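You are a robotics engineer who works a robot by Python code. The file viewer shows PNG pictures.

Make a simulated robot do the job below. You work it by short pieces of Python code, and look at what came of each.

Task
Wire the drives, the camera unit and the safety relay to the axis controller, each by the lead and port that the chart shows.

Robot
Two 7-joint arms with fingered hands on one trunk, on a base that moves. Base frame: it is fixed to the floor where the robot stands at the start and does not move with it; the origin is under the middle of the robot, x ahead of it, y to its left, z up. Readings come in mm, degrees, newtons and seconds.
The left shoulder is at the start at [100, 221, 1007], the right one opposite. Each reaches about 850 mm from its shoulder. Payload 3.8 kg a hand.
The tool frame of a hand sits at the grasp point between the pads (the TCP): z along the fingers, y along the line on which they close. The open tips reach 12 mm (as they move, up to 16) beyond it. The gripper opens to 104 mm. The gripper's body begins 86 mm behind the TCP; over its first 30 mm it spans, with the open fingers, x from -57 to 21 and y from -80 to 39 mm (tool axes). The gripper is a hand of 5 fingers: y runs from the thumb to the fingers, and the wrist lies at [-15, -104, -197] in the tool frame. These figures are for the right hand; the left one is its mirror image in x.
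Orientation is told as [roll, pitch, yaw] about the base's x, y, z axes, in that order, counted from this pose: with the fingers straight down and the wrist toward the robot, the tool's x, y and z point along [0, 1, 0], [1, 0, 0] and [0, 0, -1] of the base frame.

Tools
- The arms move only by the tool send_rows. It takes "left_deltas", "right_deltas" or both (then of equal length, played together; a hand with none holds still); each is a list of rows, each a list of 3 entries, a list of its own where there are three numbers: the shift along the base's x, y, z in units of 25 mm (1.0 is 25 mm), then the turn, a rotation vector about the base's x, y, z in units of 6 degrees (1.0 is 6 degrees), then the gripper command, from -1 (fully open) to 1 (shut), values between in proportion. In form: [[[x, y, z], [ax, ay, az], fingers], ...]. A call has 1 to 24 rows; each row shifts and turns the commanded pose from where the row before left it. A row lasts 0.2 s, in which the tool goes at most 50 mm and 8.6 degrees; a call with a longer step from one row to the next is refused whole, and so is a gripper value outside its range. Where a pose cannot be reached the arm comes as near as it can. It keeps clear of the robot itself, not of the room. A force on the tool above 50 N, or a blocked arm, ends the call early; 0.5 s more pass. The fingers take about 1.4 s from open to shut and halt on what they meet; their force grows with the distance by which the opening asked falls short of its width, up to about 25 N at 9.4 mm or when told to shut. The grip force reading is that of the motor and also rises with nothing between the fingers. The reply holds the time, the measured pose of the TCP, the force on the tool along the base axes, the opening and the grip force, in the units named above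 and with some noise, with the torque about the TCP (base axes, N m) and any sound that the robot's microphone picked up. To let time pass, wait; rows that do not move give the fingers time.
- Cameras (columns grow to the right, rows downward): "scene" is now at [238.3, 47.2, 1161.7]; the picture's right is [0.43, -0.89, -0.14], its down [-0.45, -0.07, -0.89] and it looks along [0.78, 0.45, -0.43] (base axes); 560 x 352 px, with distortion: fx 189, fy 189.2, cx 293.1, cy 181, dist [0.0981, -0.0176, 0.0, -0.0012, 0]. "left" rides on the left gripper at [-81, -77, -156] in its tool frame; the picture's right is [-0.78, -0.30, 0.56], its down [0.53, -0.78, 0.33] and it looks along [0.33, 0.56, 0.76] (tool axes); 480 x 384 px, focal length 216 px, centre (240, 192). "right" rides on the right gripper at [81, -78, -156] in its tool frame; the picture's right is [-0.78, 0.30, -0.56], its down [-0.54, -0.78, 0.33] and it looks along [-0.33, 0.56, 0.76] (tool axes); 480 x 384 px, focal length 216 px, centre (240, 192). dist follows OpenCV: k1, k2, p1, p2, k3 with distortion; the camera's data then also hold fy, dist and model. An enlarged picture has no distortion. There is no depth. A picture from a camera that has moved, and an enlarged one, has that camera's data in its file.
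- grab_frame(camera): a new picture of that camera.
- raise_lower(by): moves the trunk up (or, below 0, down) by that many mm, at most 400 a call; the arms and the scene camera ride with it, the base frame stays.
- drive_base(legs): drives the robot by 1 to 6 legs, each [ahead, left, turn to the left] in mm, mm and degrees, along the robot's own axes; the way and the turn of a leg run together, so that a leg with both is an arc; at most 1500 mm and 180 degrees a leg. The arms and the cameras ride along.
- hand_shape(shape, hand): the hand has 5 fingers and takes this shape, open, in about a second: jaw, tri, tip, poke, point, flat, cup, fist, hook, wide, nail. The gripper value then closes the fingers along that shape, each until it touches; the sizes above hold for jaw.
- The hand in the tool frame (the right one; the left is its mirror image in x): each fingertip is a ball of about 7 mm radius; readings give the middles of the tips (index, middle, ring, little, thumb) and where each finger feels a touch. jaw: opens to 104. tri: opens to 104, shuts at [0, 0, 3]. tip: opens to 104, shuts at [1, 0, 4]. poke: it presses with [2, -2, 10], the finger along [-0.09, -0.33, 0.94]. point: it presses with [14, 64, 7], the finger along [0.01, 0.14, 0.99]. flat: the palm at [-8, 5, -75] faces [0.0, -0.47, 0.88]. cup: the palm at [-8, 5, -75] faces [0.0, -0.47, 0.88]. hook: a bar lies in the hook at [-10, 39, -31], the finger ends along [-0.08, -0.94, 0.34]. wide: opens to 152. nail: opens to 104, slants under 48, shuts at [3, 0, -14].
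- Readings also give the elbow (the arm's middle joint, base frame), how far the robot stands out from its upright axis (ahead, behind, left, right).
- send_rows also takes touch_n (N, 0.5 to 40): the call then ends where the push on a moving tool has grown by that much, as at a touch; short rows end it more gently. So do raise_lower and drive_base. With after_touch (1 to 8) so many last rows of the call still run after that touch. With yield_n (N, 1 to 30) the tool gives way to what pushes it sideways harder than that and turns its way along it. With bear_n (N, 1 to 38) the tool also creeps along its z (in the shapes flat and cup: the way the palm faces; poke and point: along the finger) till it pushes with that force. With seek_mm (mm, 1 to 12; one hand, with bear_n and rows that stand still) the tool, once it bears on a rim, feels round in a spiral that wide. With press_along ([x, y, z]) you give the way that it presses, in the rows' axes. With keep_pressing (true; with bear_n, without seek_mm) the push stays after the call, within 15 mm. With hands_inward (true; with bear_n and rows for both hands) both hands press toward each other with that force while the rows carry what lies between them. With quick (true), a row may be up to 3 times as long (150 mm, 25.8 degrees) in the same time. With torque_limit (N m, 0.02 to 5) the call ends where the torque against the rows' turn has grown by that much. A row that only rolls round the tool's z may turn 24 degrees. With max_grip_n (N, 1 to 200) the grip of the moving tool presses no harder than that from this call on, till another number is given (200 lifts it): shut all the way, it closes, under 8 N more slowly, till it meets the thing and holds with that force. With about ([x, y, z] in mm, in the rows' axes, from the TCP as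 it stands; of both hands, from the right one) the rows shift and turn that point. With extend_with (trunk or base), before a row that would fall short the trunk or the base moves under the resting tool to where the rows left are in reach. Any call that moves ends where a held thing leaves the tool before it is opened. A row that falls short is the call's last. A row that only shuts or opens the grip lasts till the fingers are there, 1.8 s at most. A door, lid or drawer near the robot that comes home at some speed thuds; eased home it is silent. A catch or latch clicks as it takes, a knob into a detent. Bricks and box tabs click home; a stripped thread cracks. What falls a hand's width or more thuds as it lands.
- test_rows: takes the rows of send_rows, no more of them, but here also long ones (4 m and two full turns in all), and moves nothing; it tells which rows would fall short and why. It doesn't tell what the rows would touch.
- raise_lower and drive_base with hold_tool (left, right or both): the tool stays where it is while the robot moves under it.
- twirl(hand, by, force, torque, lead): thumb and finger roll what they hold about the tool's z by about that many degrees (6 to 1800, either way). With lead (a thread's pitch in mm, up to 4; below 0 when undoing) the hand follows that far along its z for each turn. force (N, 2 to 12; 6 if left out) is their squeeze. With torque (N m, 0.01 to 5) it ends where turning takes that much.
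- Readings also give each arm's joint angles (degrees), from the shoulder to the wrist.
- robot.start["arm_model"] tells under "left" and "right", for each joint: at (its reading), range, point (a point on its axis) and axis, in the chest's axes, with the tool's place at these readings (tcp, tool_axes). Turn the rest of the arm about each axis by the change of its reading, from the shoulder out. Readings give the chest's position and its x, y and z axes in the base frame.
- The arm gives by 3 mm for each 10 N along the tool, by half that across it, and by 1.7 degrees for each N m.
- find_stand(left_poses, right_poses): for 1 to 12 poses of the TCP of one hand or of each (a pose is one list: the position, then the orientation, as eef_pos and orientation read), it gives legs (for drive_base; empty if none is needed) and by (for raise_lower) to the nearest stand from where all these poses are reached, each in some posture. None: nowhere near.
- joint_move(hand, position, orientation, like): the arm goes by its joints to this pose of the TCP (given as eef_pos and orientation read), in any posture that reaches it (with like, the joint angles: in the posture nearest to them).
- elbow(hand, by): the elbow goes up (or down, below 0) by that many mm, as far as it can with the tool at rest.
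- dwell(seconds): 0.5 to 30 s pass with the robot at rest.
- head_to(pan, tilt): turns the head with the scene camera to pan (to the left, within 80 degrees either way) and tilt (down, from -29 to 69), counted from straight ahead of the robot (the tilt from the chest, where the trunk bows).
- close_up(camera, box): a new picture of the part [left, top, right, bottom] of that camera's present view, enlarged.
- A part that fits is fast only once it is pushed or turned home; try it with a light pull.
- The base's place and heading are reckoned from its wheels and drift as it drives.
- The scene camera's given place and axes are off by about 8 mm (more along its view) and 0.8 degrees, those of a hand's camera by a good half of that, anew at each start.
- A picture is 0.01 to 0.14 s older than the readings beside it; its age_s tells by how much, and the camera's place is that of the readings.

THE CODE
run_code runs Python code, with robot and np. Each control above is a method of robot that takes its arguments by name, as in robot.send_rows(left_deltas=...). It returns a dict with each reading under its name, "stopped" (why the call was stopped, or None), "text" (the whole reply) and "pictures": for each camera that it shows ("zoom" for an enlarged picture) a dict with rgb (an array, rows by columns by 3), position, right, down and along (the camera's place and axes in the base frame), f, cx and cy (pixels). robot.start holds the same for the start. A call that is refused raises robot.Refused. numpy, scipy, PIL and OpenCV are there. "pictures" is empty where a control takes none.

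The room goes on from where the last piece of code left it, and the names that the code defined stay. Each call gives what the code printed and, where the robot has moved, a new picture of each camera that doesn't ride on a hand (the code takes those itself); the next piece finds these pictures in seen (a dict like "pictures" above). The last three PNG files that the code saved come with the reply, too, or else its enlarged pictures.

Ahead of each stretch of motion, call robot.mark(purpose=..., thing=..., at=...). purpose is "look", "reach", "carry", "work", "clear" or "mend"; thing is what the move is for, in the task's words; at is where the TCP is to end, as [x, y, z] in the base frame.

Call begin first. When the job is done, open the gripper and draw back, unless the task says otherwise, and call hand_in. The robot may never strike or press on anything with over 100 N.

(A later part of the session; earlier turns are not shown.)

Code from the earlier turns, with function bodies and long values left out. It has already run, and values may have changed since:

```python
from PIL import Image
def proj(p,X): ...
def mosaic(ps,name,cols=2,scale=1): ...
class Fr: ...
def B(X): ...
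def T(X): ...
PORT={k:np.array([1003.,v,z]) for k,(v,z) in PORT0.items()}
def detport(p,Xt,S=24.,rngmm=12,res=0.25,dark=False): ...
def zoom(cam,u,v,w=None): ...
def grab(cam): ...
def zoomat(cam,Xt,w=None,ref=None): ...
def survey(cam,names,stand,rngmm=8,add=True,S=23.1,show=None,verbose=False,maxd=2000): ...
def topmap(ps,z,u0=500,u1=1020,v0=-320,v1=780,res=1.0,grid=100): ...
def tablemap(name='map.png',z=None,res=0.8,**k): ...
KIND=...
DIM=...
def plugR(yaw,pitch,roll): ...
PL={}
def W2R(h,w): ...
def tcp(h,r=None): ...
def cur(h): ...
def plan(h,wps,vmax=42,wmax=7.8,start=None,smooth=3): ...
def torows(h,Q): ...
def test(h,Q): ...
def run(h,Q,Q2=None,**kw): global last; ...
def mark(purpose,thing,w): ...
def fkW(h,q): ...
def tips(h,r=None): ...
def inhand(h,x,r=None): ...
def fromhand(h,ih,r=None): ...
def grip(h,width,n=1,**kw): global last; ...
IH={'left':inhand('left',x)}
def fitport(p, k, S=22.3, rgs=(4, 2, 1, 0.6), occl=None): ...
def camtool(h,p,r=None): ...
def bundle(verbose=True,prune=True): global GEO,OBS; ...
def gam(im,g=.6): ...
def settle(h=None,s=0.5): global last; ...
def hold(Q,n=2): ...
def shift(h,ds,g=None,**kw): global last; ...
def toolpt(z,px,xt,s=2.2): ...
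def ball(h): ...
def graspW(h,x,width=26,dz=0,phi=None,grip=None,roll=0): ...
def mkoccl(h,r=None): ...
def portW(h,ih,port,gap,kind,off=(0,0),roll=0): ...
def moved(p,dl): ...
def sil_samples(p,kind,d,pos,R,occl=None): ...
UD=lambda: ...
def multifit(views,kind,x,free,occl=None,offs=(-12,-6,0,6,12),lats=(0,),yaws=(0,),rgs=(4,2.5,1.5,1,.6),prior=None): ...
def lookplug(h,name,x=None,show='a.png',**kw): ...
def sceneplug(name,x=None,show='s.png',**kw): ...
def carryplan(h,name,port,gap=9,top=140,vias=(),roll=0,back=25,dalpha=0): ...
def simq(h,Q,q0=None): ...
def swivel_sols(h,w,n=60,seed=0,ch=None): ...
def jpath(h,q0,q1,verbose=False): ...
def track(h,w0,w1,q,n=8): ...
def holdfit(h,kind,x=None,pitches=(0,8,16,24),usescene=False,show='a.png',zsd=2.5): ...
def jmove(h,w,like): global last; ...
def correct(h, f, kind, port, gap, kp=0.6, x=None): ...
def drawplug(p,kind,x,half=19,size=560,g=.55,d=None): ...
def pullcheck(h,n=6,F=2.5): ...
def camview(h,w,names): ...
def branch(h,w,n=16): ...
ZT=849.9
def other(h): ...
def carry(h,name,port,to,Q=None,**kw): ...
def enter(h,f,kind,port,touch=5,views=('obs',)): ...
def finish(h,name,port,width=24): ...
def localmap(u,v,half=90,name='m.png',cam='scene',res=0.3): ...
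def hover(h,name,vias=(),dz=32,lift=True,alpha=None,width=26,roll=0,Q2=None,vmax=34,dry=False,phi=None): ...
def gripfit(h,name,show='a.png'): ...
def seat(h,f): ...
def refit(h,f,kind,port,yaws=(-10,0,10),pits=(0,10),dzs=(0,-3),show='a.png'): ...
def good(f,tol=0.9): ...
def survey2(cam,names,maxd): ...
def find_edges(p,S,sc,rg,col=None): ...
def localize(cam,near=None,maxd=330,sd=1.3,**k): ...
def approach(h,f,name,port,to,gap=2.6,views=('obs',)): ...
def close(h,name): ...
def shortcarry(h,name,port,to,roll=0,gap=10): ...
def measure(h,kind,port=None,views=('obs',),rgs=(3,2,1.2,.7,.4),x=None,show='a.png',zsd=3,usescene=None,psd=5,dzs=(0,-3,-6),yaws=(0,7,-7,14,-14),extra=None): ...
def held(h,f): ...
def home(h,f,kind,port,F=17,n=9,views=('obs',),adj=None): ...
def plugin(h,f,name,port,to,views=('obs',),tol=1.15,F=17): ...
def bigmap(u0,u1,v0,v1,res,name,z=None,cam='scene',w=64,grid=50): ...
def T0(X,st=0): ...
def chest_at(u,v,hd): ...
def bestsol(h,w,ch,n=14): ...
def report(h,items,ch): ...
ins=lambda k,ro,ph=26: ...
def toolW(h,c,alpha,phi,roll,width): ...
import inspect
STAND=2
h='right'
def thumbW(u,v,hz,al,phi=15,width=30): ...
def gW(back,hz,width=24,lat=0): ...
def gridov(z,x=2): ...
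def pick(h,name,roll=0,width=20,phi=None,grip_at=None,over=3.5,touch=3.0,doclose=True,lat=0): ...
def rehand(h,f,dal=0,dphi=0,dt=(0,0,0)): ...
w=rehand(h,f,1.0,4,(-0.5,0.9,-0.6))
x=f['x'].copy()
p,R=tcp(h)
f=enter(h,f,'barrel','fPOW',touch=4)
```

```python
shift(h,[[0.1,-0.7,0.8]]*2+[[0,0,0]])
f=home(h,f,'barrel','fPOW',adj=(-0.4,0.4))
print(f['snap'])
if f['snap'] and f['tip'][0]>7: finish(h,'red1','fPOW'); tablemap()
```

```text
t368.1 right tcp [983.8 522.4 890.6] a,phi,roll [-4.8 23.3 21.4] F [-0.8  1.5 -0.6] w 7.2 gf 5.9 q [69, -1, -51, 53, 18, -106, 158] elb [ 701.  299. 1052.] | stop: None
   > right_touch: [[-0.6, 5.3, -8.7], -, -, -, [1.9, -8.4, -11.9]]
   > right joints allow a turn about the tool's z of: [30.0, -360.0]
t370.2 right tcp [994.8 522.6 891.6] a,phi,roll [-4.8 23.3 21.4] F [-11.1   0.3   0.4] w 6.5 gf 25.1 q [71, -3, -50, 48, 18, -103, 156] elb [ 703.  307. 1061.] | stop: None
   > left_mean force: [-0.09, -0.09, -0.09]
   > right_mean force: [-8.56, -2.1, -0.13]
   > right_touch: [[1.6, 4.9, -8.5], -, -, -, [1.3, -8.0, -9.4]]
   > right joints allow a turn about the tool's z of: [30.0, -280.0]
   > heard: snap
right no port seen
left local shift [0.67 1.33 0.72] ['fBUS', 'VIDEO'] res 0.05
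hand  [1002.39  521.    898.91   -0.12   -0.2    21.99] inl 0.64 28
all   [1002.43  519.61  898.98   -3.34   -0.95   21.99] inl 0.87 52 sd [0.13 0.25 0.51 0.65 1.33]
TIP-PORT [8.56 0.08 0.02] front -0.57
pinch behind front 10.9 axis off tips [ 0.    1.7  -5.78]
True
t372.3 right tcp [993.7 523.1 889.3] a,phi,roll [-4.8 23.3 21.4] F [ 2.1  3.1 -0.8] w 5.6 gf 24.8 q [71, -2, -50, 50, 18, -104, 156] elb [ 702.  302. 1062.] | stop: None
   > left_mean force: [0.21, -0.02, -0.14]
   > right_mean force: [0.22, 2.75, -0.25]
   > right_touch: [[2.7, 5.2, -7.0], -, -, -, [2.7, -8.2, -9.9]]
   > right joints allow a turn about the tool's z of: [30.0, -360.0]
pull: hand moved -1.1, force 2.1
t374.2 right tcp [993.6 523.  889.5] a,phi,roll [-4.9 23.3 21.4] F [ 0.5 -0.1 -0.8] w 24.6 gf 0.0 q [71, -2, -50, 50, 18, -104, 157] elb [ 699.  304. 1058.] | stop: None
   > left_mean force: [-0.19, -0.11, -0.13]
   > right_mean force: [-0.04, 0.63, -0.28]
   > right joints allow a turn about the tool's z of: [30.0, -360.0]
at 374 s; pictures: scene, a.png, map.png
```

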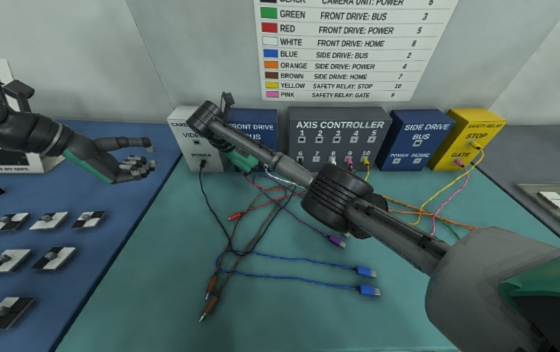

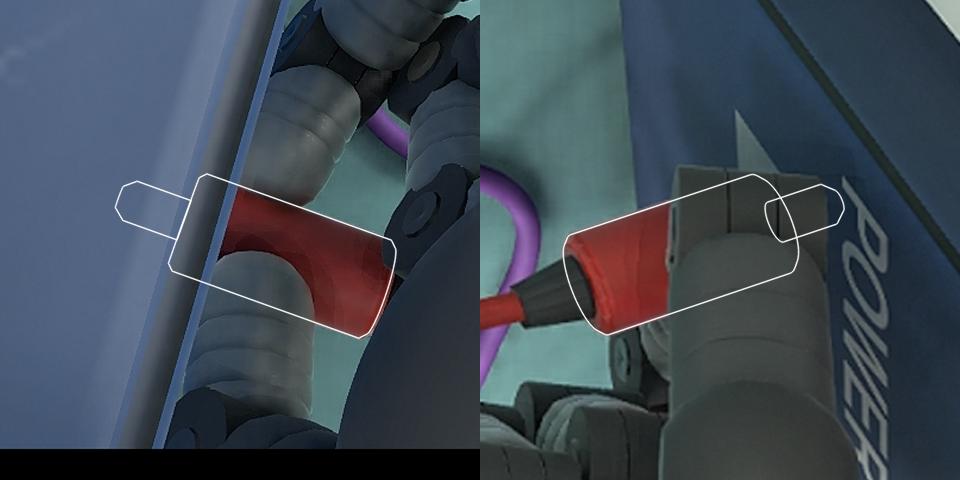

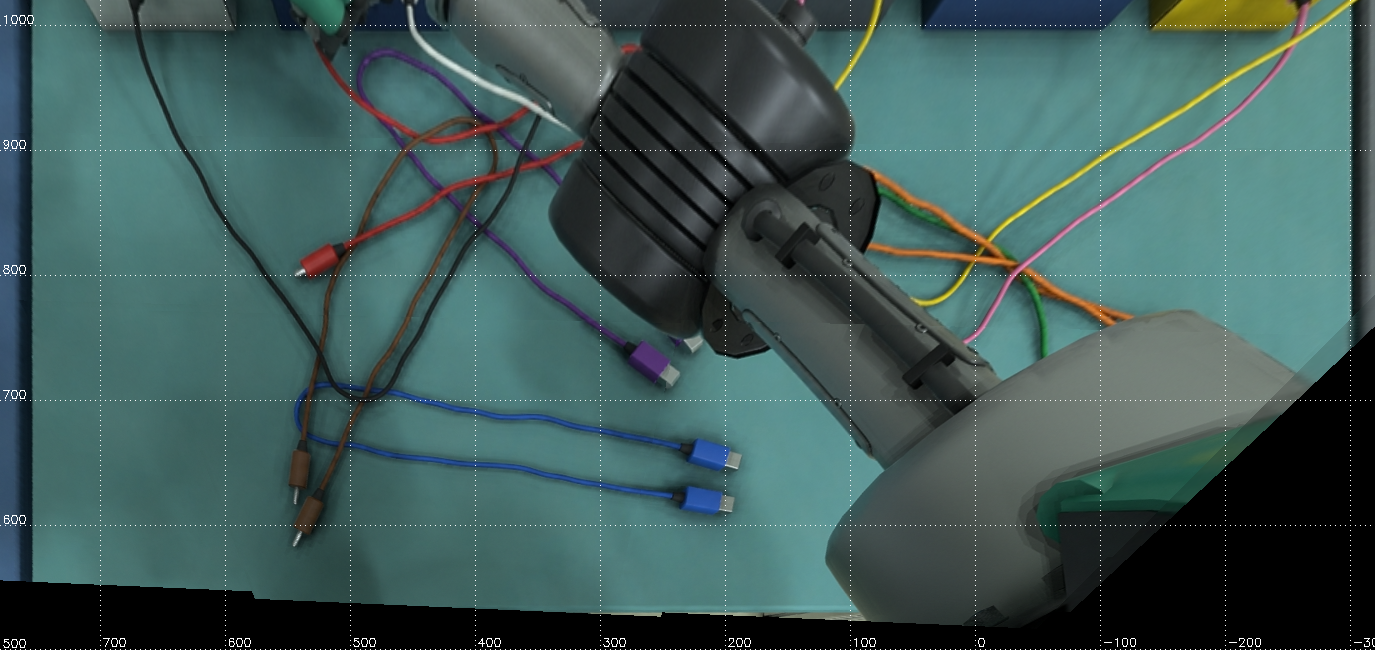

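```python
fb=sceneplug('red2',(803,536,120),show=None,yaws=(-6,0,6))
fc=sceneplug('brown1',(630,543,175),show=None,yaws=(-6,0,6),offs=(-4,0,4)); fd=sceneplug('brown2',(595,541,154),show=None,yaws=(-4,0,4),offs=(-3,0,3))
localmap(810,510,70,'m.png',res=0.25); localmap(625,530,80,'m2.png',res=0.25)
mosaic([np.array(Image.open('m.png'))[:560,:560],np.array(Image.open('m2.png'))[40:600,40:600]],'a.png',2)
```

```text
red2 scene [804.52 536.67 856.7  120.97] inl 0.73 138
brown1 scene [630.53 542.65 856.75 172.48] inl 0.84 166
brown2 scene [595.64 539.64 856.75 153.62] inl 0.73 182
at 374 s; pictures: m.png, m2.png, a.png
```

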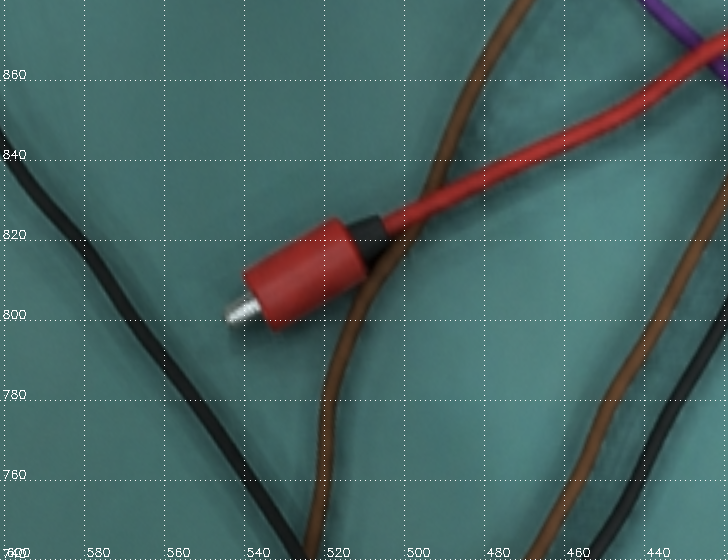

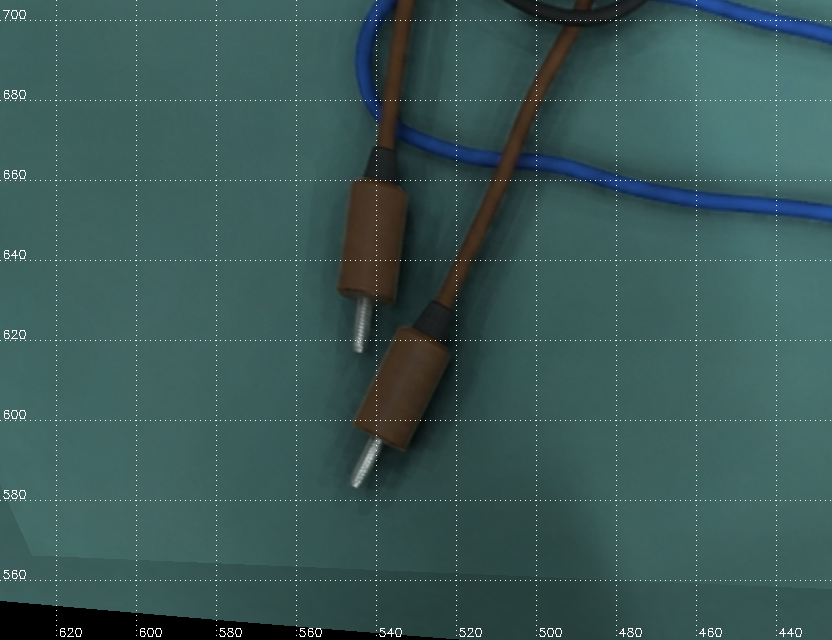

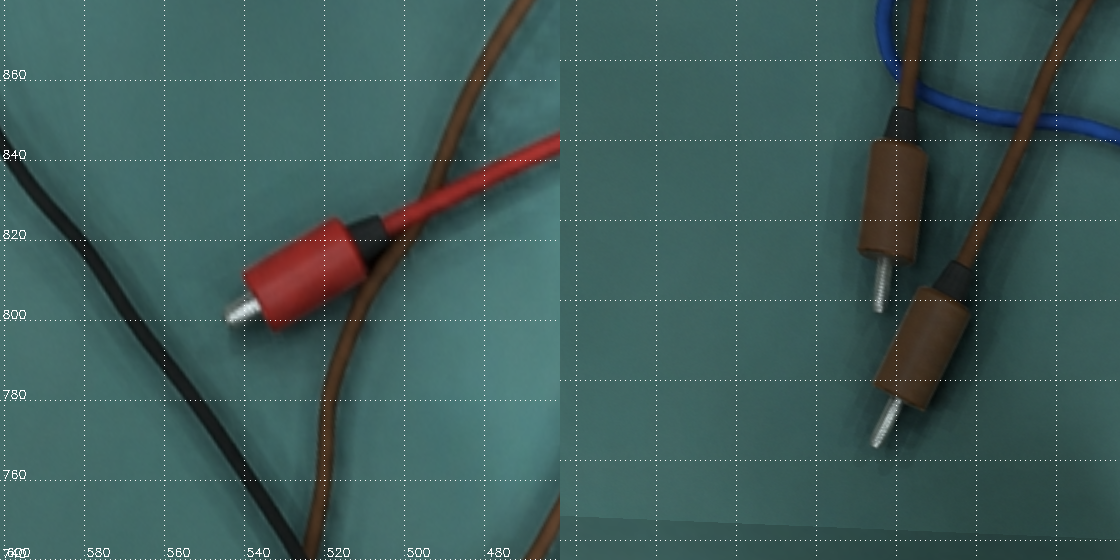

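```python
f=hover(h,'red2',alpha=121,width=26,dz=22)
zh=zoomat('right',[805,520,857],170); Image.fromarray(gam(np.array(topmap([zh],ZT+3,u0=750,u1=870,v0=460,v1=580,res=0.22,grid=20)),.7)).save('m.png')
```

```text
t380.1 right tcp [810.  523.2 870.1] a,phi,roll [121.2  28.4   0.3] F [ 0.4 -0.3 -0.8] w 24.7 gf 0.0 q [55, 45, -65, 113, 48, -51, 60] elb [ 678.   63. 1028.] | stop: None
   > left_mean force: [-0.14, -0.13, -0.49]
   > right_mean force: [-0.02, 0.33, 0.13]
   > right joints allow a turn about the tool's z of: [140.0, -190.0]
red2 hand [804.54 537.56 856.7  121.37] inl 0.92 104
at 380 s; pictures: scene, a.png, m.png
```

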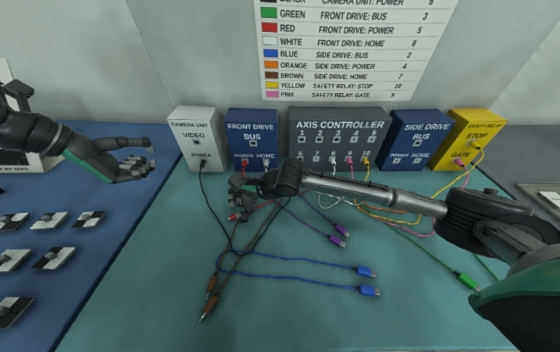

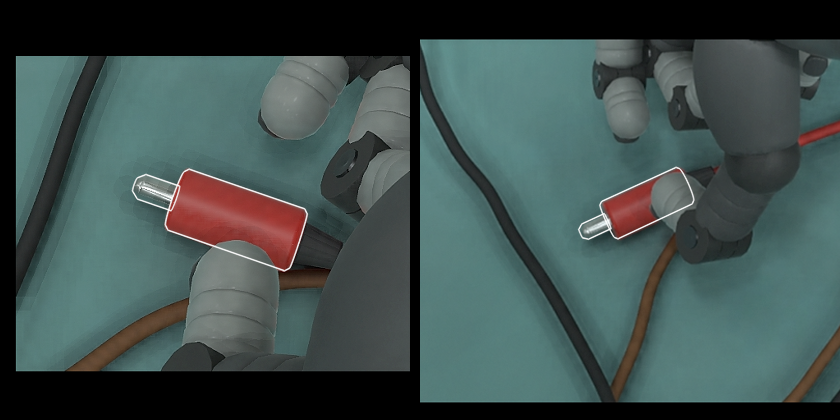

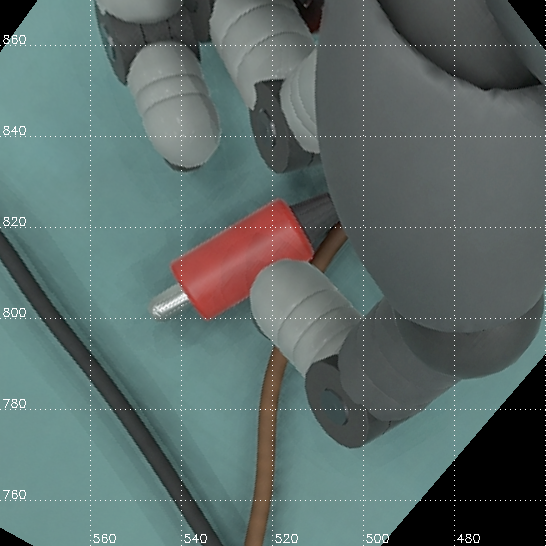

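```python
x=PL['red2']
def gL(x,back,hz,width,lat=0,roll=0):
    w=graspW(h,x,width=width,dz=hz-9.5,grip=back,roll=roll); w[:3]+=plugR(x[3],0,0)[:,1]*lat; w[3]+=360*np.round((cur(h)[3]-w[3])/360); return w
W=[gL(x,17,14.5,26,0),gL(x,17,14,26,-20),gL(x,17,12.5,26,-18)]
Q=plan(h,W,vmax=[6,4.5,3],smooth=2)
run(h,hold(Q,3),touch_n=4)
x0=x.copy(); x0[:3]+=plugR(x[3],0,0)[:,1]*-14
f=lookplug(h,'red2',x=x0,offs=(-3,0,3),lats=(-3,0,3),yaws=(-20,-10,0)); print(gL(PL['red2'],16.5,9.5,20)-cur(h),tips(h)[[0,4]]-[0,0,ZT])
```

```text
t382.9 right tcp [826.6 537.2 848.6] a,phi,roll [121.1  28.   -0.1] F [-0.3 -0.2  0.8] w 24.7 gf 0.1 q [54, 41, -66, 106, 48, -48, 58] elb [ 679.   81. 1015.] | stop: None
   > left_mean force: [-0.01, 0.08, -0.29]
   > right_mean force: [0.1, 0.05, 0.18]
   > right joints allow a turn about the tool's z of: [150.0, -30.0]
red2 hand [817.97 544.86 856.7  108.8 ] inl 0.98 102
[ -4.79  -3.56  -3.26 -12.33   0.     0.1   -6.  ] [[845.28 544.1   11.12]
 [812.13 522.95  13.71]]
at 383 s; pictures: scene, a.png
```

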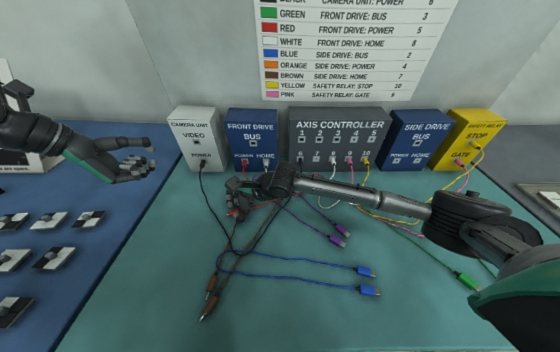

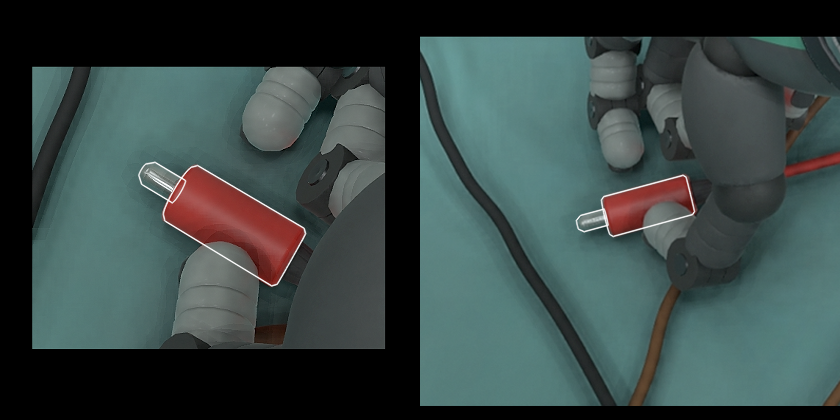

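```python
f=pick(h,'red2',width=20)
if f['held']:
    Q=carryplan(h,'red2','5',roll=0,top=130,gap=11,back=50); print(len(Q),Q[-1]); test(h,Q); simq(h,Q)
```

```text
t385.5 right tcp [821. 534. 845.] a,phi,roll [108.8  28.1   0.1] F [ 0.6 -0.2  1.9] w 20.5 gf 0.0 q [50, 40, -65, 112, 31, -55, 76] elb [ 669.   81. 1004.] | stop: stopped in row 10 (right hand): the force on the tool changed by as much as was asked; the commanded pose now lies on the row's line, as far along as the tool got
   > right joints allow a turn about the tool's z of: [130.0, -40.0]
   > stopped in row 10 (right hand): the force on the tool changed by as much as was asked; the commanded pose now lies on the row's line, as far along as the tool got
ball heights [ 9.01 10.15]
t387.4 right tcp [820.6 534.1 844.7] a,phi,roll [108.9  28.1  -0.1] F [-0.4 -0.6  3.2] w 7.9 gf 12.9 q [50, 40, -65, 112, 31, -55, 76] elb [ 669.   81. 1004.] | stop: None
   > left_mean force: [0.02, 0.2, -0.04]
   > right_mean force: [-0.08, -0.94, 3.24]
   > right_touch: [[2.4, 4.5, -13.2], -, -, -, [3.7, -8.0, -13.3]]
   > right joints allow a turn about the tool's z of: [130.0, -40.0]
t387.9 right tcp [820.7 534.1 844.7] a,phi,roll [108.9  28.1  -0.1] F [-1.4 -0.3  3.1] w 7.9 gf 12.4 q [50, 40, -65, 112, 31, -55, 76] elb [ 668.   81. 1004.] | stop: None
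   > left_mean force: [-0.06, -0.03, 0.11]
   > right_mean force: [-0.65, -0.65, 3.2]
   > right_touch: [[3.3, 5.0, -12.7], -, -, -, [2.4, -8.2, -13.0]]
ball heights [8.18 9.35]
grip [813.68 543.49 856.34 110.43  -1.24   0.  ] inl 0.99 85 in hand [15.35 -3.57 -5.01] yaw rel 1.5
pinch behind front 15.2 axis off tips [-1.74 -0.69 -1.99]
[2.9, 10.1, -13.6] [3.4, -12.7, -14.7]
26 [971.83 110.73 971.92  -1.51  29.34   0.04   0.  ]
every row is in reach
right fingertips at the last pose, as now bent (base frame): [[847.0, 408.0, 984.0], [813.0, 411.0, 1018.0], [795.0, 409.0, 1015.0], [783.0, 406.0, 1014.0], [840.0, 430.0, 985.0]]
0 [ 50.  40. -65. 111.  31. -55.  76.] err 0.0 elbow [ 670.   82. 1002.]
4 [ 52.  42. -63. 115.  34. -60.  78.] err 0.4 elbow [ 675.   76. 1013.]
8 [ 58.  47. -54. 125.  40. -76.  87.] err 0.0 elbow [ 685.   57. 1047.]
12 [ 56.  57. -48. 133.  36. -90. 107.] err 0.0 elbow [ 663.   10. 1069.]
16 [  52.   66.  -44.  133.   33. -103.  126.] err 0.0 elbow [ 637.  -25. 1089.]
20 [  51.   70.  -42.  122.   33. -112.  139.] err 0.4 elbow [ 627.  -36. 1099.]
24 [  56.   66.  -47.  109.   31. -111.  141.] err 0.1 elbow [ 642.  -23. 1094.]
25 [  56.   66.  -47.  108.   31. -111.  141.] err 0.1 elbow [ 643.  -21. 1093.]
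at 388 s; pictures: scene, a.png
```

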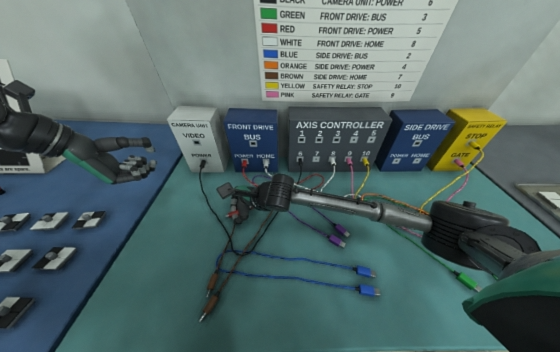

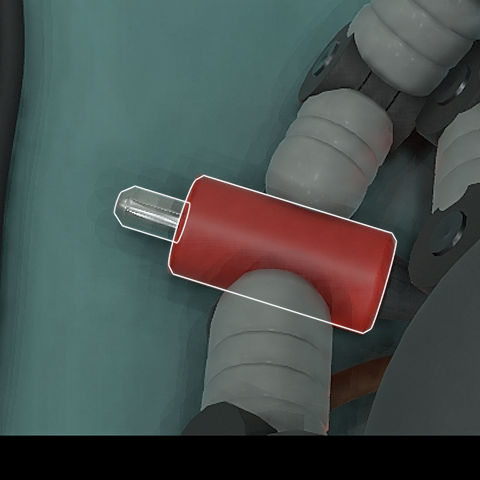

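```python
def lowcarry(h,name,port,roll=0,gap=11,z1=930,back=50,dalpha=0,f1=0.18,vmax=32):
    kind=KIND[name[:-1]]; wp=portW(h,IH[h],port,gap,kind,roll=roll); c=cur(h); wp[3]+=dalpha
    a=c.copy(); a[2]+=20; b=c+(wp-c)*f1; b[2]=z1; b[0]=min(b[0],wp[0]-back)
    d=c+(wp-c)*0.88; d[2]=max(wp[2],z1-10); d[0]=min(d[0],wp[0]-back); e=wp.copy(); e[0]-=14; e[2]+=2
    return plan(h,[a,b,d,e,wp],vmax=[8,26,vmax,22,8])
def carry(h,name,port,to,Q=None,Q2=None,**kw):
    kind=KIND[name[:-1]]; Q=carryplan(h,name,port,**kw) if Q is None else Q
    idx=np.round(np.linspace(0,len(Q)-1,min(25,len(Q)))).astype(int); t=robot.test_rows(**{h+'_deltas':torows(h,Q[idx])})
    if 'every row is in reach' not in t['text']: print(t['text']); return False
    mark('carry',name[:-1]+' lead plug to '+to,portW(h,IH[h],port,-DIM[kind][3],kind,roll=kw.get('roll',0)))
    run(h,hold(Q,3),Q2); return True
Q=lowcarry(h,'red2','5',roll=8)
QL=plan('left',[np.array([905,485,1005,0,28,-72,26.])],vmax=18); QL=np.r_[[QL[0]]*max(len(Q)-len(QL)-1,0),QL]; print(len(Q),len(QL))
if carry(h,'red2','5','axis controller port 5',Q=Q,Q2=QL,roll=8):
    f=measure(h,'barrel','5')
```

```text
25 24
t393.9 right tcp [971.2 112.2 970.2] a,phi,roll [-1.2 29.2  8. ] F [0.7 0.4 0.2] w 6.8 gf 13.0 q [48, 67, -36, 109, 36, -107, 141] elb [ 630.  -30. 1087.] | stop: None
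   > left_mean force: [-0.12, -0.14, 0.22]
   > right_mean force: [-0.12, 0.4, -0.11]
   > right_touch: [[3.2, 4.4, -13.0], -, -, -, [3.0, -8.2, -13.9]]
   > left joints allow a turn about the tool's z of: [360.0, -50.0]
   > right joints allow a turn about the tool's z of: [40.0, -360.0]
t393.9 left tcp [ 906.1  485.2 1004.6] a,phi,roll [ -0.5  28.4 -72. ] F [-0.9  0.1 -0.3] w 26.1 gf 0.0 q [65, 22, -51, 92, 69, -77, 151] elb [ 539.  770. 1037.] | stop: None
   > left_mean force: [-0.12, -0.14, 0.22]
   > right_mean force: [-0.12, 0.4, -0.11]
   > right_touch: [[3.2, 4.4, -13.0], -, -, -, [3.0, -8.2, -13.9]]
   > left joints allow a turn about the tool's z of: [360.0, -50.0]
   > right joints allow a turn about the tool's z of: [40.0, -360.0]
right local shift [-2.48 -2.02  0.54] ['sPOW', 'sBUS'] res 0.03
left local shift [-0.91  1.87 -0.5 ] ['5', '4', '3', 'sPOW', 'sBUS', '2'] res 0.39
hand  [984.07 114.24 982.31  -1.25   2.93   8.07] inl 0.87 87
all   [984.29 113.93 981.34  -0.74   4.39   8.07] inl 0.92 159 sd [0.05 0.06 0.05 0.3  0.53]
TIP-PORT [-12.06  -2.2   -1.22] front -21.19
pinch behind front 16.8 axis off tips [ 0.32  1.97 -3.82]
at 394 s; pictures: scene, a.png
```

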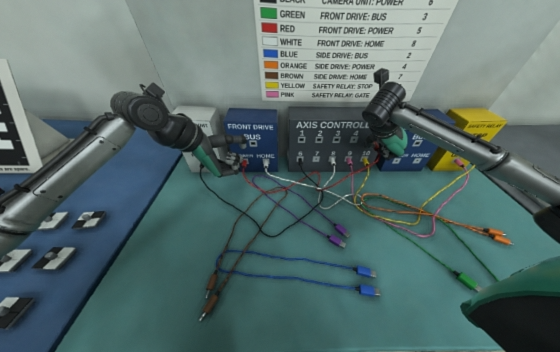

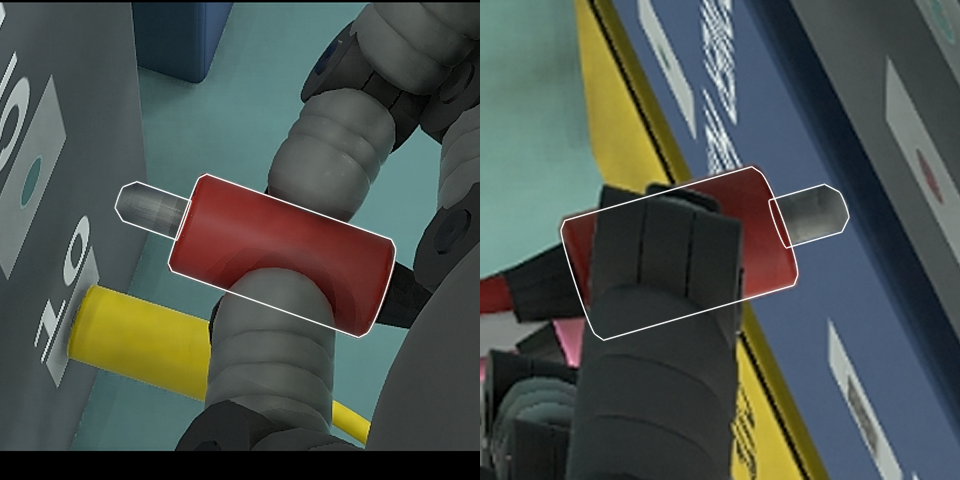

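```python
o=survey('right',['5','4','3','sBUS','sPOW'],2,S=22.3,rngmm=8,add=False,verbose=True,show='sv.png')
p=grab('right'); Image.fromarray(p['rgb']).save('r.png'); print(T(p['position']))
```

```text
[ 964.91  166.2  1154.47]
at 394 s; pictures: sv.png, r.png
```

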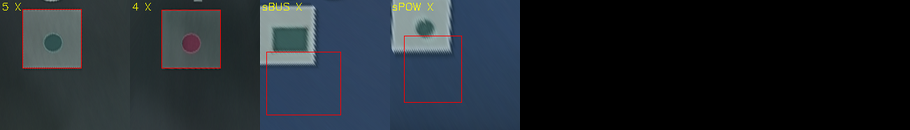

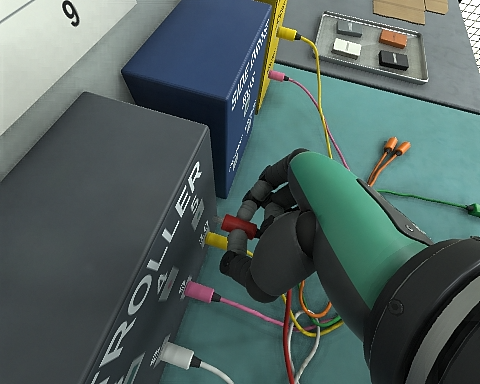

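```python
def survey2(cam,names,maxd):
    ref=grab(cam); H,W=ref['rgb'].shape[:2]; out={}; cu=T(ref['position'])[0]
    for k in names:
        X=B(PORT[k]); u,v=proj(ref,X); dist=np.linalg.norm(X-ref['position'])
        if not(8<u<W-8 and 8<v<H-8) or (X-ref['position'])@ref['along']<50 or dist>maxd or cu>1000: continue
        z=zoom(cam,u,v); best=None; graz=(1003-cu)/dist
        st=max(graz*4,0.2); dus=[0] if graz>0.6 else np.arange(-np.ceil(3.6/st),np.ceil(3.6/st)+1)*st
        for du in dus:
            if cu+du>1001.5: continue
            d=detport(moved(z,np.array([du,0,0])),PORT[k],22.3,6,dark=k in('VIDEO','cPOW'))
            e=abs(d['w']-22.3)+0.5*abs(d['h']-22.3)
            if d['ok'] and abs(d['w']-22.3)<0.9 and abs(d['h']-22.3)<1.6 and d['q']>0.6 and (best is None or e<best[0]): best=(e,d)
        if best: out[k]=dict(cam=cam,stand=STAND,p=z['raw'],port=k,px=best[1]['px'])
    return out
f=measure(h,'barrel','5')
f=plugin(h,f,'red2','5','axis controller port 5')
print(f.get('done'))
if f.get('done'): finish(h,'red2','5'); tablemap()
```

```text
right local shift [-2.49 -1.7   0.91] ['5', '4', 'sPOW', 'sBUS'] res 0.08
left local shift [-0.91  1.87 -0.5 ] ['5', '4', '3', 'sPOW', 'sBUS', '2'] res 0.39
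hand  [984.07 114.26 982.37  -1.24   2.99   8.07] inl 0.87 87
all   [984.31 113.83 981.04  -0.75   4.35   8.07] inl 0.89 161 sd [0.05 0.06 0.05 0.3  0.52]
TIP-PORT [-12.06  -2.    -1.16] front -21.18
pinch behind front 16.8 axis off tips [ 0.34  1.86 -4.12]
step [ 8.87  1.7   2.88  0.14 -4.39 -0.06  0.  ]
t395.8 right tcp [980.2 113.7 971.5] a,phi,roll [-1.6 24.6  7.6] F [-0.5 -0.2 -0.8] w 7.0 gf 13.1 q [52, 63, -37, 103, 36, -110, 136] elb [ 644.  -11. 1082.] | stop: None
   > left_mean force: [-0.27, 0.11, -0.23]
   > right_mean force: [-0.05, -0.01, -0.13]
   > right_touch: [[2.6, 4.8, -11.9], -, -, -, [4.3, -7.6, -13.7]]
   > right joints allow a turn about the tool's z of: [40.0, -360.0]
right local shift [ 0.09 -1.13 -1.46] ['5', '4', 'sPOW', 'sBUS'] res 0.24
left local shift [-0.67  1.66  0.04] ['5', '4', '3', 'sPOW', '2'] res 0.41
hand  [992.03 114.11 982.54   0.17   1.11   7.73] inl 0.76 80
all   [992.   114.17 982.69  -0.02   0.6    7.73] inl 0.70 130 sd [0.08 0.06 0.09 0.36 0.81]
TIP-PORT [-1.77 -0.97 -2.48] front -10.92
pinch behind front 14.2 axis off tips [ 0.04  0.41 -3.81]
poor fit
None
at 396 s; pictures: scene, a.png
```

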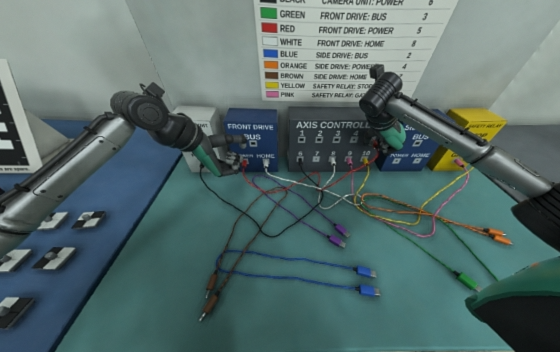

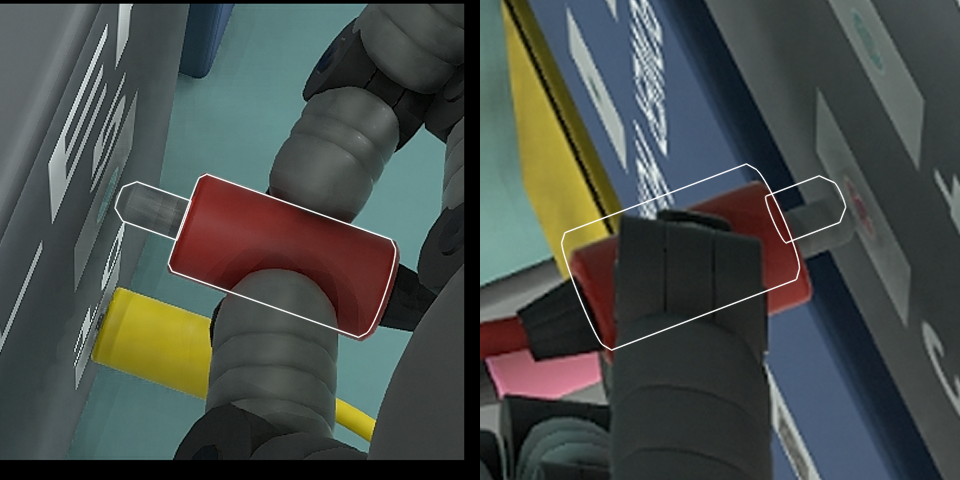

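```python
src=inspect.getsource(approach).replace("dzs=(0,-2.5)","dzs=(0,-2.5,2.5,-5)"); exec(src)
f=refit(h,f,'barrel','5',yaws=(0,),pits=(0,4),dzs=(0,1.5,3,4.5))
```

```text
refit [991.94 115.07 985.42  -0.4    0.87   7.73] inl 0.91 145 TIP-PORT [-1.83 -0.12  0.29]
at 396 s; pictures: a.png
```

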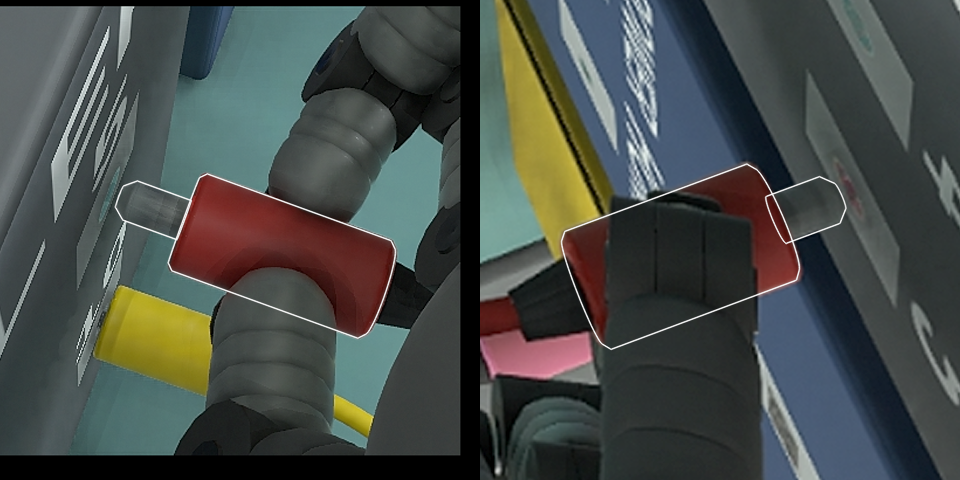

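```python
def better(h,f,kind,port):
    if f['inl']<0.84 and 'views' in f and len(f['views'])>1:
        g=refit(h,f,kind,port,yaws=(0,),pits=(-3,0,4),dzs=(-4,-2,0,2,4))
        if g['inl']>f['inl']: g['snap']=f.get('snap',False); IH[h]=inhand(h,g['x']); return g
    return f
def push(h,f,name,port,views=('obs',),F=17):
    kind=KIND[name[:-1]]; IH[h]=inhand(h,f['x'])
    f=enter(h,f,kind,port,touch=4,views=views); f=better(h,f,kind,port)
    if f['snap']: print('snapped on entry')
    if f['inl']<0.7 or f['tip'][0]<1.6 or abs(f['x'][3])>5 or abs(f['x'][4])>5: print('NOT ENTERED WELL'); return f
    s=f['snap']; f=home(h,f,kind,port,F=F,views=views,adj=np.clip(np.radians(f['x'][3:5])*22,-1.8,1.8)); f['snap']|=s
    f['done']=f['snap'] and f['tip'][0]>DIM[kind][3]-2
    return f
def good(f,tol=0.9): return f['inl']>0.75 and np.hypot(*f['tip'][1:])<tol and abs(f['x'][3])<3 and abs(f['x'][4])<3.8
def plugin(h,f,name,port,to,views=('obs',),tol=1.25,F=17):
    kind=KIND[name[:-1]]; f=better(h,f,kind,port)
    if f['inl']<0.75: print('poor fit'); return f
    for it in range(2):
        f=approach(h,f,name,port,to,gap=2.4 if it==0 else 1.8,views=views); f=better(h,f,kind,port)
        if good(f,tol): break
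        if f['inl']<0.75: print('poor fit'); return f
    else: print('NOT LINED UP'); return f
    return push(h,f,name,port,views,F)
f=push(h,f,'red2','5')
print(f.get('done'))
if f.get('done'): finish(h,'red2','5'); tablemap()
```

```text
t397.9 right tcp [985.3 115.  971.5] a,phi,roll [-1.6 24.7  7.6] F [-1.3 -1.   0.2] w 7.0 gf 13.3 q [53, 62, -38, 102, 35, -110, 135] elb [ 648.  -11. 1079.] | stop: stopped in row 8 (right hand): the force on the tool changed by as much as was asked; the commanded pose now lies on the row's line, as far along as the tool got
   > right_touch: [[2.7, 4.7, -11.9], -, -, -, [3.5, -8.5, -12.7]]
   > right joints allow a turn about the tool's z of: [40.0, -360.0]
   > stopped in row 8 (right hand): the force on the tool changed by as much as was asked; the commanded pose now lies on the row's line, as far along as the tool got
hand went in by 3.2 mean F [-1.36 -0.19 -0.22]
right local shift [-0.51 -0.16 -0.92] ['5', '4', 'sPOW', 'sBUS'] res 0.14
left local shift [-0.77  1.45  0.07] ['5', '4', '3', 'sPOW', '2'] res 0.46
hand  [996.68 114.85 986.02  -1.29   1.4    7.73] inl 0.92 53
all   [996.75 114.4  984.68  -1.31   1.8    7.73] inl 0.84 81 sd [0.09 0.09 0.1  0.37 0.58]
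TIP-PORT [2.38 0.03 0.24] front -6.77
pinch behind front 14.5 axis off tips [ 0.06 -0.55 -2.36]
refit [996.75 114.43 984.72  -1.09   2.6    7.73] inl 0.85 82 TIP-PORT [2.37 0.1  0.41]
t400.5 right tcp [993.7 112.8 974.1] a,phi,roll [-1.7 24.6  7.6] F [-9.7 -0.4 -1. ] w 6.3 gf 24.9 q [54, 61, -38, 100, 34, -110, 134] elb [ 653.   -7. 1077.] | stop: None
   > left_mean force: [0.05, -0.1, 0.2]
   > right_mean force: [-9.01, -3.07, -1.49]
   > right_touch: [[3.1, 5.4, -11.1], -, -, -, [3.7, -7.7, -12.3]]
   > right joints allow a turn about the tool's z of: [40.0, -360.0]
   > heard: snap
right local shift [-0.51 -2.15  0.93] ['4', 'sPOW', 'sBUS'] res 0.15
left local shift [-0.61  1.31 -0.98] ['4', '3', 'sPOW', '2', '7'] res 0.23
hand  [1002.67  115.76  984.34    2.29    0.13    7.73] inl 0.94 51
all   [1002.9   115.3   983.09    1.8    -0.3     7.73] inl 0.82 82 sd [0.08 0.14 0.22 0.49 0.59]
TIP-PORT [ 8.53 -0.56  0.17] front -0.61
pinch behind front 13.5 axis off tips [-0.12  3.06 -5.15]
True
t402.6 right tcp [989.9 114.3 974. ] a,phi,roll [-1.5 24.5  7.6] F [ 3.4  1.2 -1.1] w 5.5 gf 25.3 q [54, 62, -38, 101, 34, -110, 134] elb [ 650.   -7. 1080.] | stop: None
   > left_mean force: [0.03, -0.02, 0.11]
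   > right_mean force: [-0.35, 0.9, -0.98]
   > right_touch: [[3.7, 5.0, -10.5], -, -, -, [4.6, -8.2, -12.0]]
   > right joints allow a turn about the tool's z of: [40.0, -360.0]
pull: hand moved -3.9, force 3.4
t404.1 right tcp [988.7 114.8 972.9] a,phi,roll [-1.7 24.6  7.5] F [-0.4 -0.4 -1.3] w 25.0 gf 0.2 q [53, 62, -38, 101, 35, -110, 134] elb [ 652.   -8. 1078.] | stop: None
   > left_mean force: [-0.06, 0.18, -0.22]
   > right_mean force: [0.26, 1.09, 0.04]
   > right joints allow a turn about the tool's z of: [40.0, -360.0]
at 404 s; pictures: scene, a.png, map.png
```

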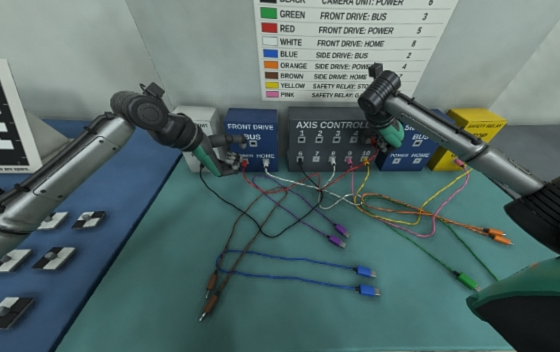

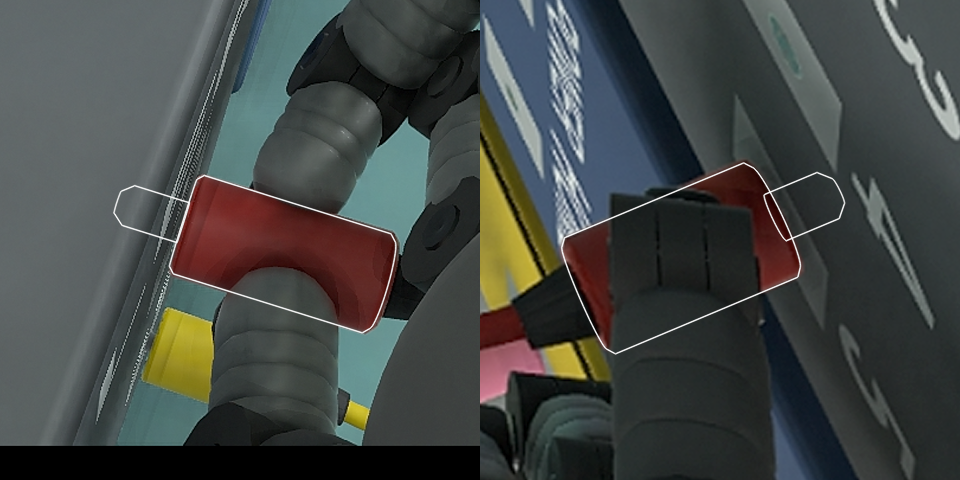

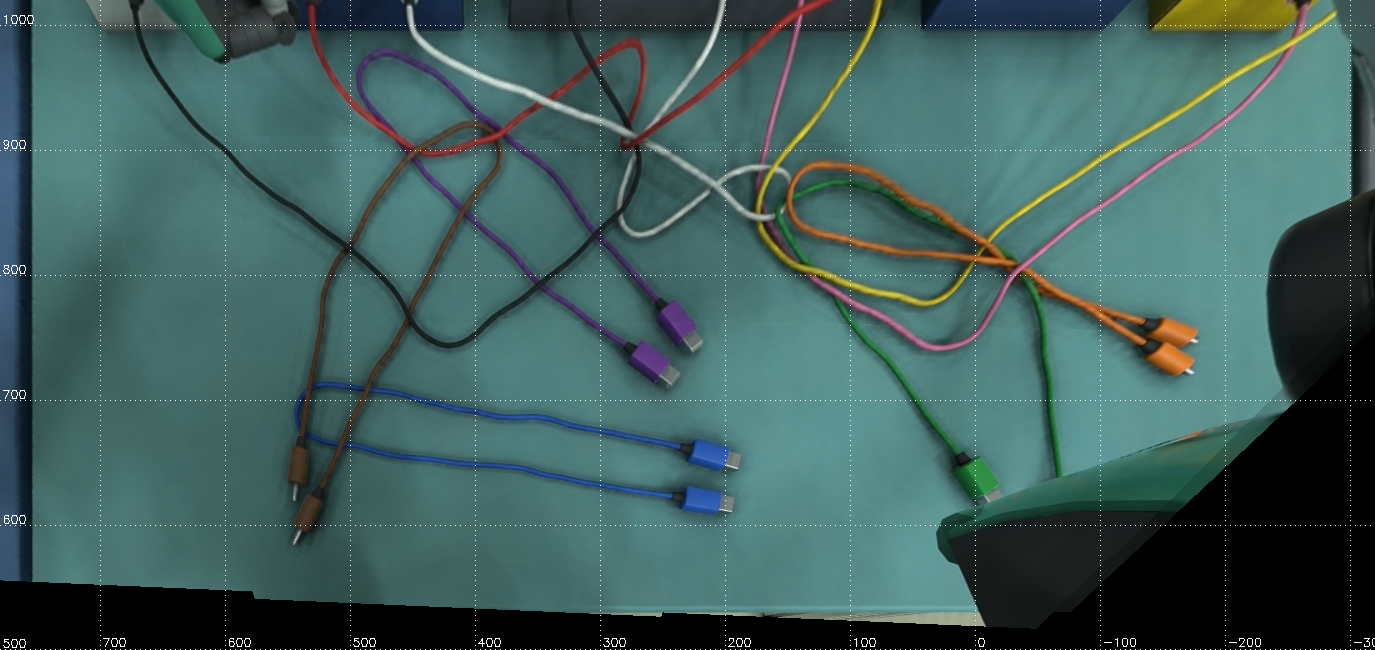

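```python
fc=sceneplug('brown1',(630.5,542.7,172.5),show=None,yaws=(-4,0,4),offs=(-3,0,3)); fd=sceneplug('brown2',(595.6,539.6,153.6),show=None,yaws=(-4,0,4),offs=(-3,0,3))
mosaic([fc['im'],fd['im']],'s.png',2)
hover(h,'brown2',alpha=153,width=22,dz=22,dry=True)
```

```text
brown1 scene [633.42 543.34 856.75 173.27] inl 0.81 164
brown2 scene [596.95 539.9  856.75 153.85] inl 0.77 181
right hand would fall short: row 12, 13, 14, 15, 16, 17, 18, 19, 20, 21, 22 (row 12: joint 4 at its end (1 is at the shoulder); short by 46.0 mm and 13.0 degrees; another posture of the arm reaches the last pose; with extend_with the robot looks for a place from which the rows are in reach)
right fingertips at the last pose, as now bent (base frame): [[378.0, 727.0, 881.0], [400.0, 700.0, 906.0], [418.0, 694.0, 908.0], [430.0, 692.0, 906.0], [373.0, 687.0, 882.0]]
0 [  53.   62.  -38.  101.   34. -110.  134.] err 0.0 elbow [ 651.   -8. 1080.]
4 [  53.   66.  -37.  109.   39. -111.  134.] err 0.0 elbow [ 640.  -22. 1092.]
8 [ 43.  77. -36. 131.  44. -95. 128.] err 0.0 elbow [ 602.  -57. 1118.]
12 [ 40.  81. -39. 141.  45. -78. 113.] err 10.8 elbow [ 590.  -66. 1129.]
16 [ 47.  76. -51. 141.  50. -62.  88.] err 27.2 elbow [ 607.  -52. 1110.]
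20 [ 53.  65. -65. 141.  51. -53.  68.] err 12.0 elbow [ 638.  -18. 1076.]
24 [ 56.  48. -74. 133.  58. -52.  45.] err 0.0 elbow [ 674.   51. 1035.]
27 [ 54.  45. -76. 130.  55. -50.  43.] err 0.1 elbow [ 674.   66. 1021.]
at 404 s; pictures: scene, s.png
```

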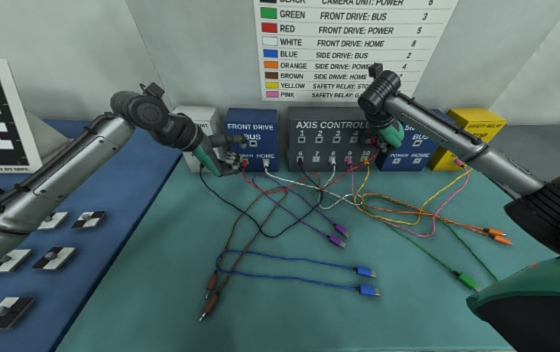

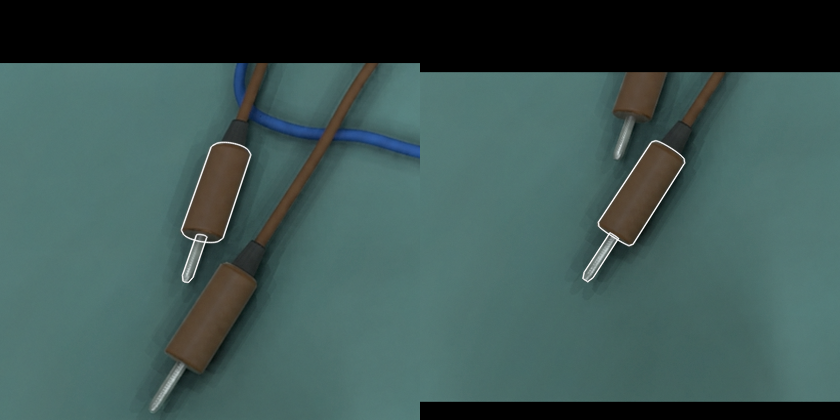

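```python
V=[[865,340,965,60,28,0,22],[740,470,930,118,28,0,22]]
hover(h,'brown2',alpha=153,width=22,dz=22,vias=V,dry=True)
```

```text
every row is in reach
right fingertips at the last pose, as now bent (base frame): [[377.0, 727.0, 882.0], [400.0, 700.0, 907.0], [418.0, 694.0, 908.0], [429.0, 692.0, 906.0], [373.0, 687.0, 883.0]]
0 [  53.   62.  -38.  101.   34. -110.  134.] err 0.0 elbow [ 651.   -8. 1080.]
4 [  54.   65.  -38.  109.   38. -112.  134.] err 0.0 elbow [ 645.  -18. 1090.]
8 [  50.   66.  -42.  127.   36. -103.  126.] err 0.0 elbow [ 635.  -24. 1085.]
12 [ 48.  64. -47. 137.  31. -89. 113.] err 0.0 elbow [ 637.  -16. 1071.]
16 [ 46.  64. -51. 140.  36. -70.  94.] err 0.1 elbow [ 633.  -17. 1067.]
20 [ 49.  57. -58. 136.  48. -58.  67.] err 0.1 elbow [ 650.   10. 1047.]
24 [ 51.  46. -68. 132.  58. -55.  43.] err 0.0 elbow [ 667.   57. 1018.]
27 [ 49.  44. -71. 130.  54. -53.  41.] err 0.1 elbow [ 663.   66. 1005.]
at 404 s; pictures: scene
```

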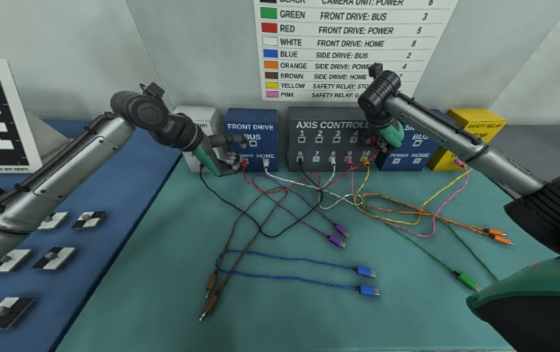

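```python
GRIP=6
try: f=hover(h,'brown2',alpha=153,width=21,dz=20,vias=V)
finally: GRIP=16.5
f1=lookplug(h,'brown1',offs=(-4,-2,0,2),show='b.png')
```

```text
t410.6 right tcp [599.3 538.8 867.2] a,phi,roll [153.9  27.8   0.5] F [0.3 0.2 0.8] w 20.9 gf 0.0 q [47, 42, -70, 131, 52, -55, 42] elb [662.  73. 997.] | stop: None
   > left_mean force: [-0.06, -0.26, -0.12]
   > right_mean force: [-0.32, 0.17, -0.6]
   > right joints allow a turn about the tool's z of: [130.0, -110.0]
brown2 hand [597.47 540.57 856.75 154.61] inl 0.89 108
brown1 hand [633.33 544.5  856.75 173.09] inl 0.69 16
at 411 s; pictures: scene, a.png, b.png
```

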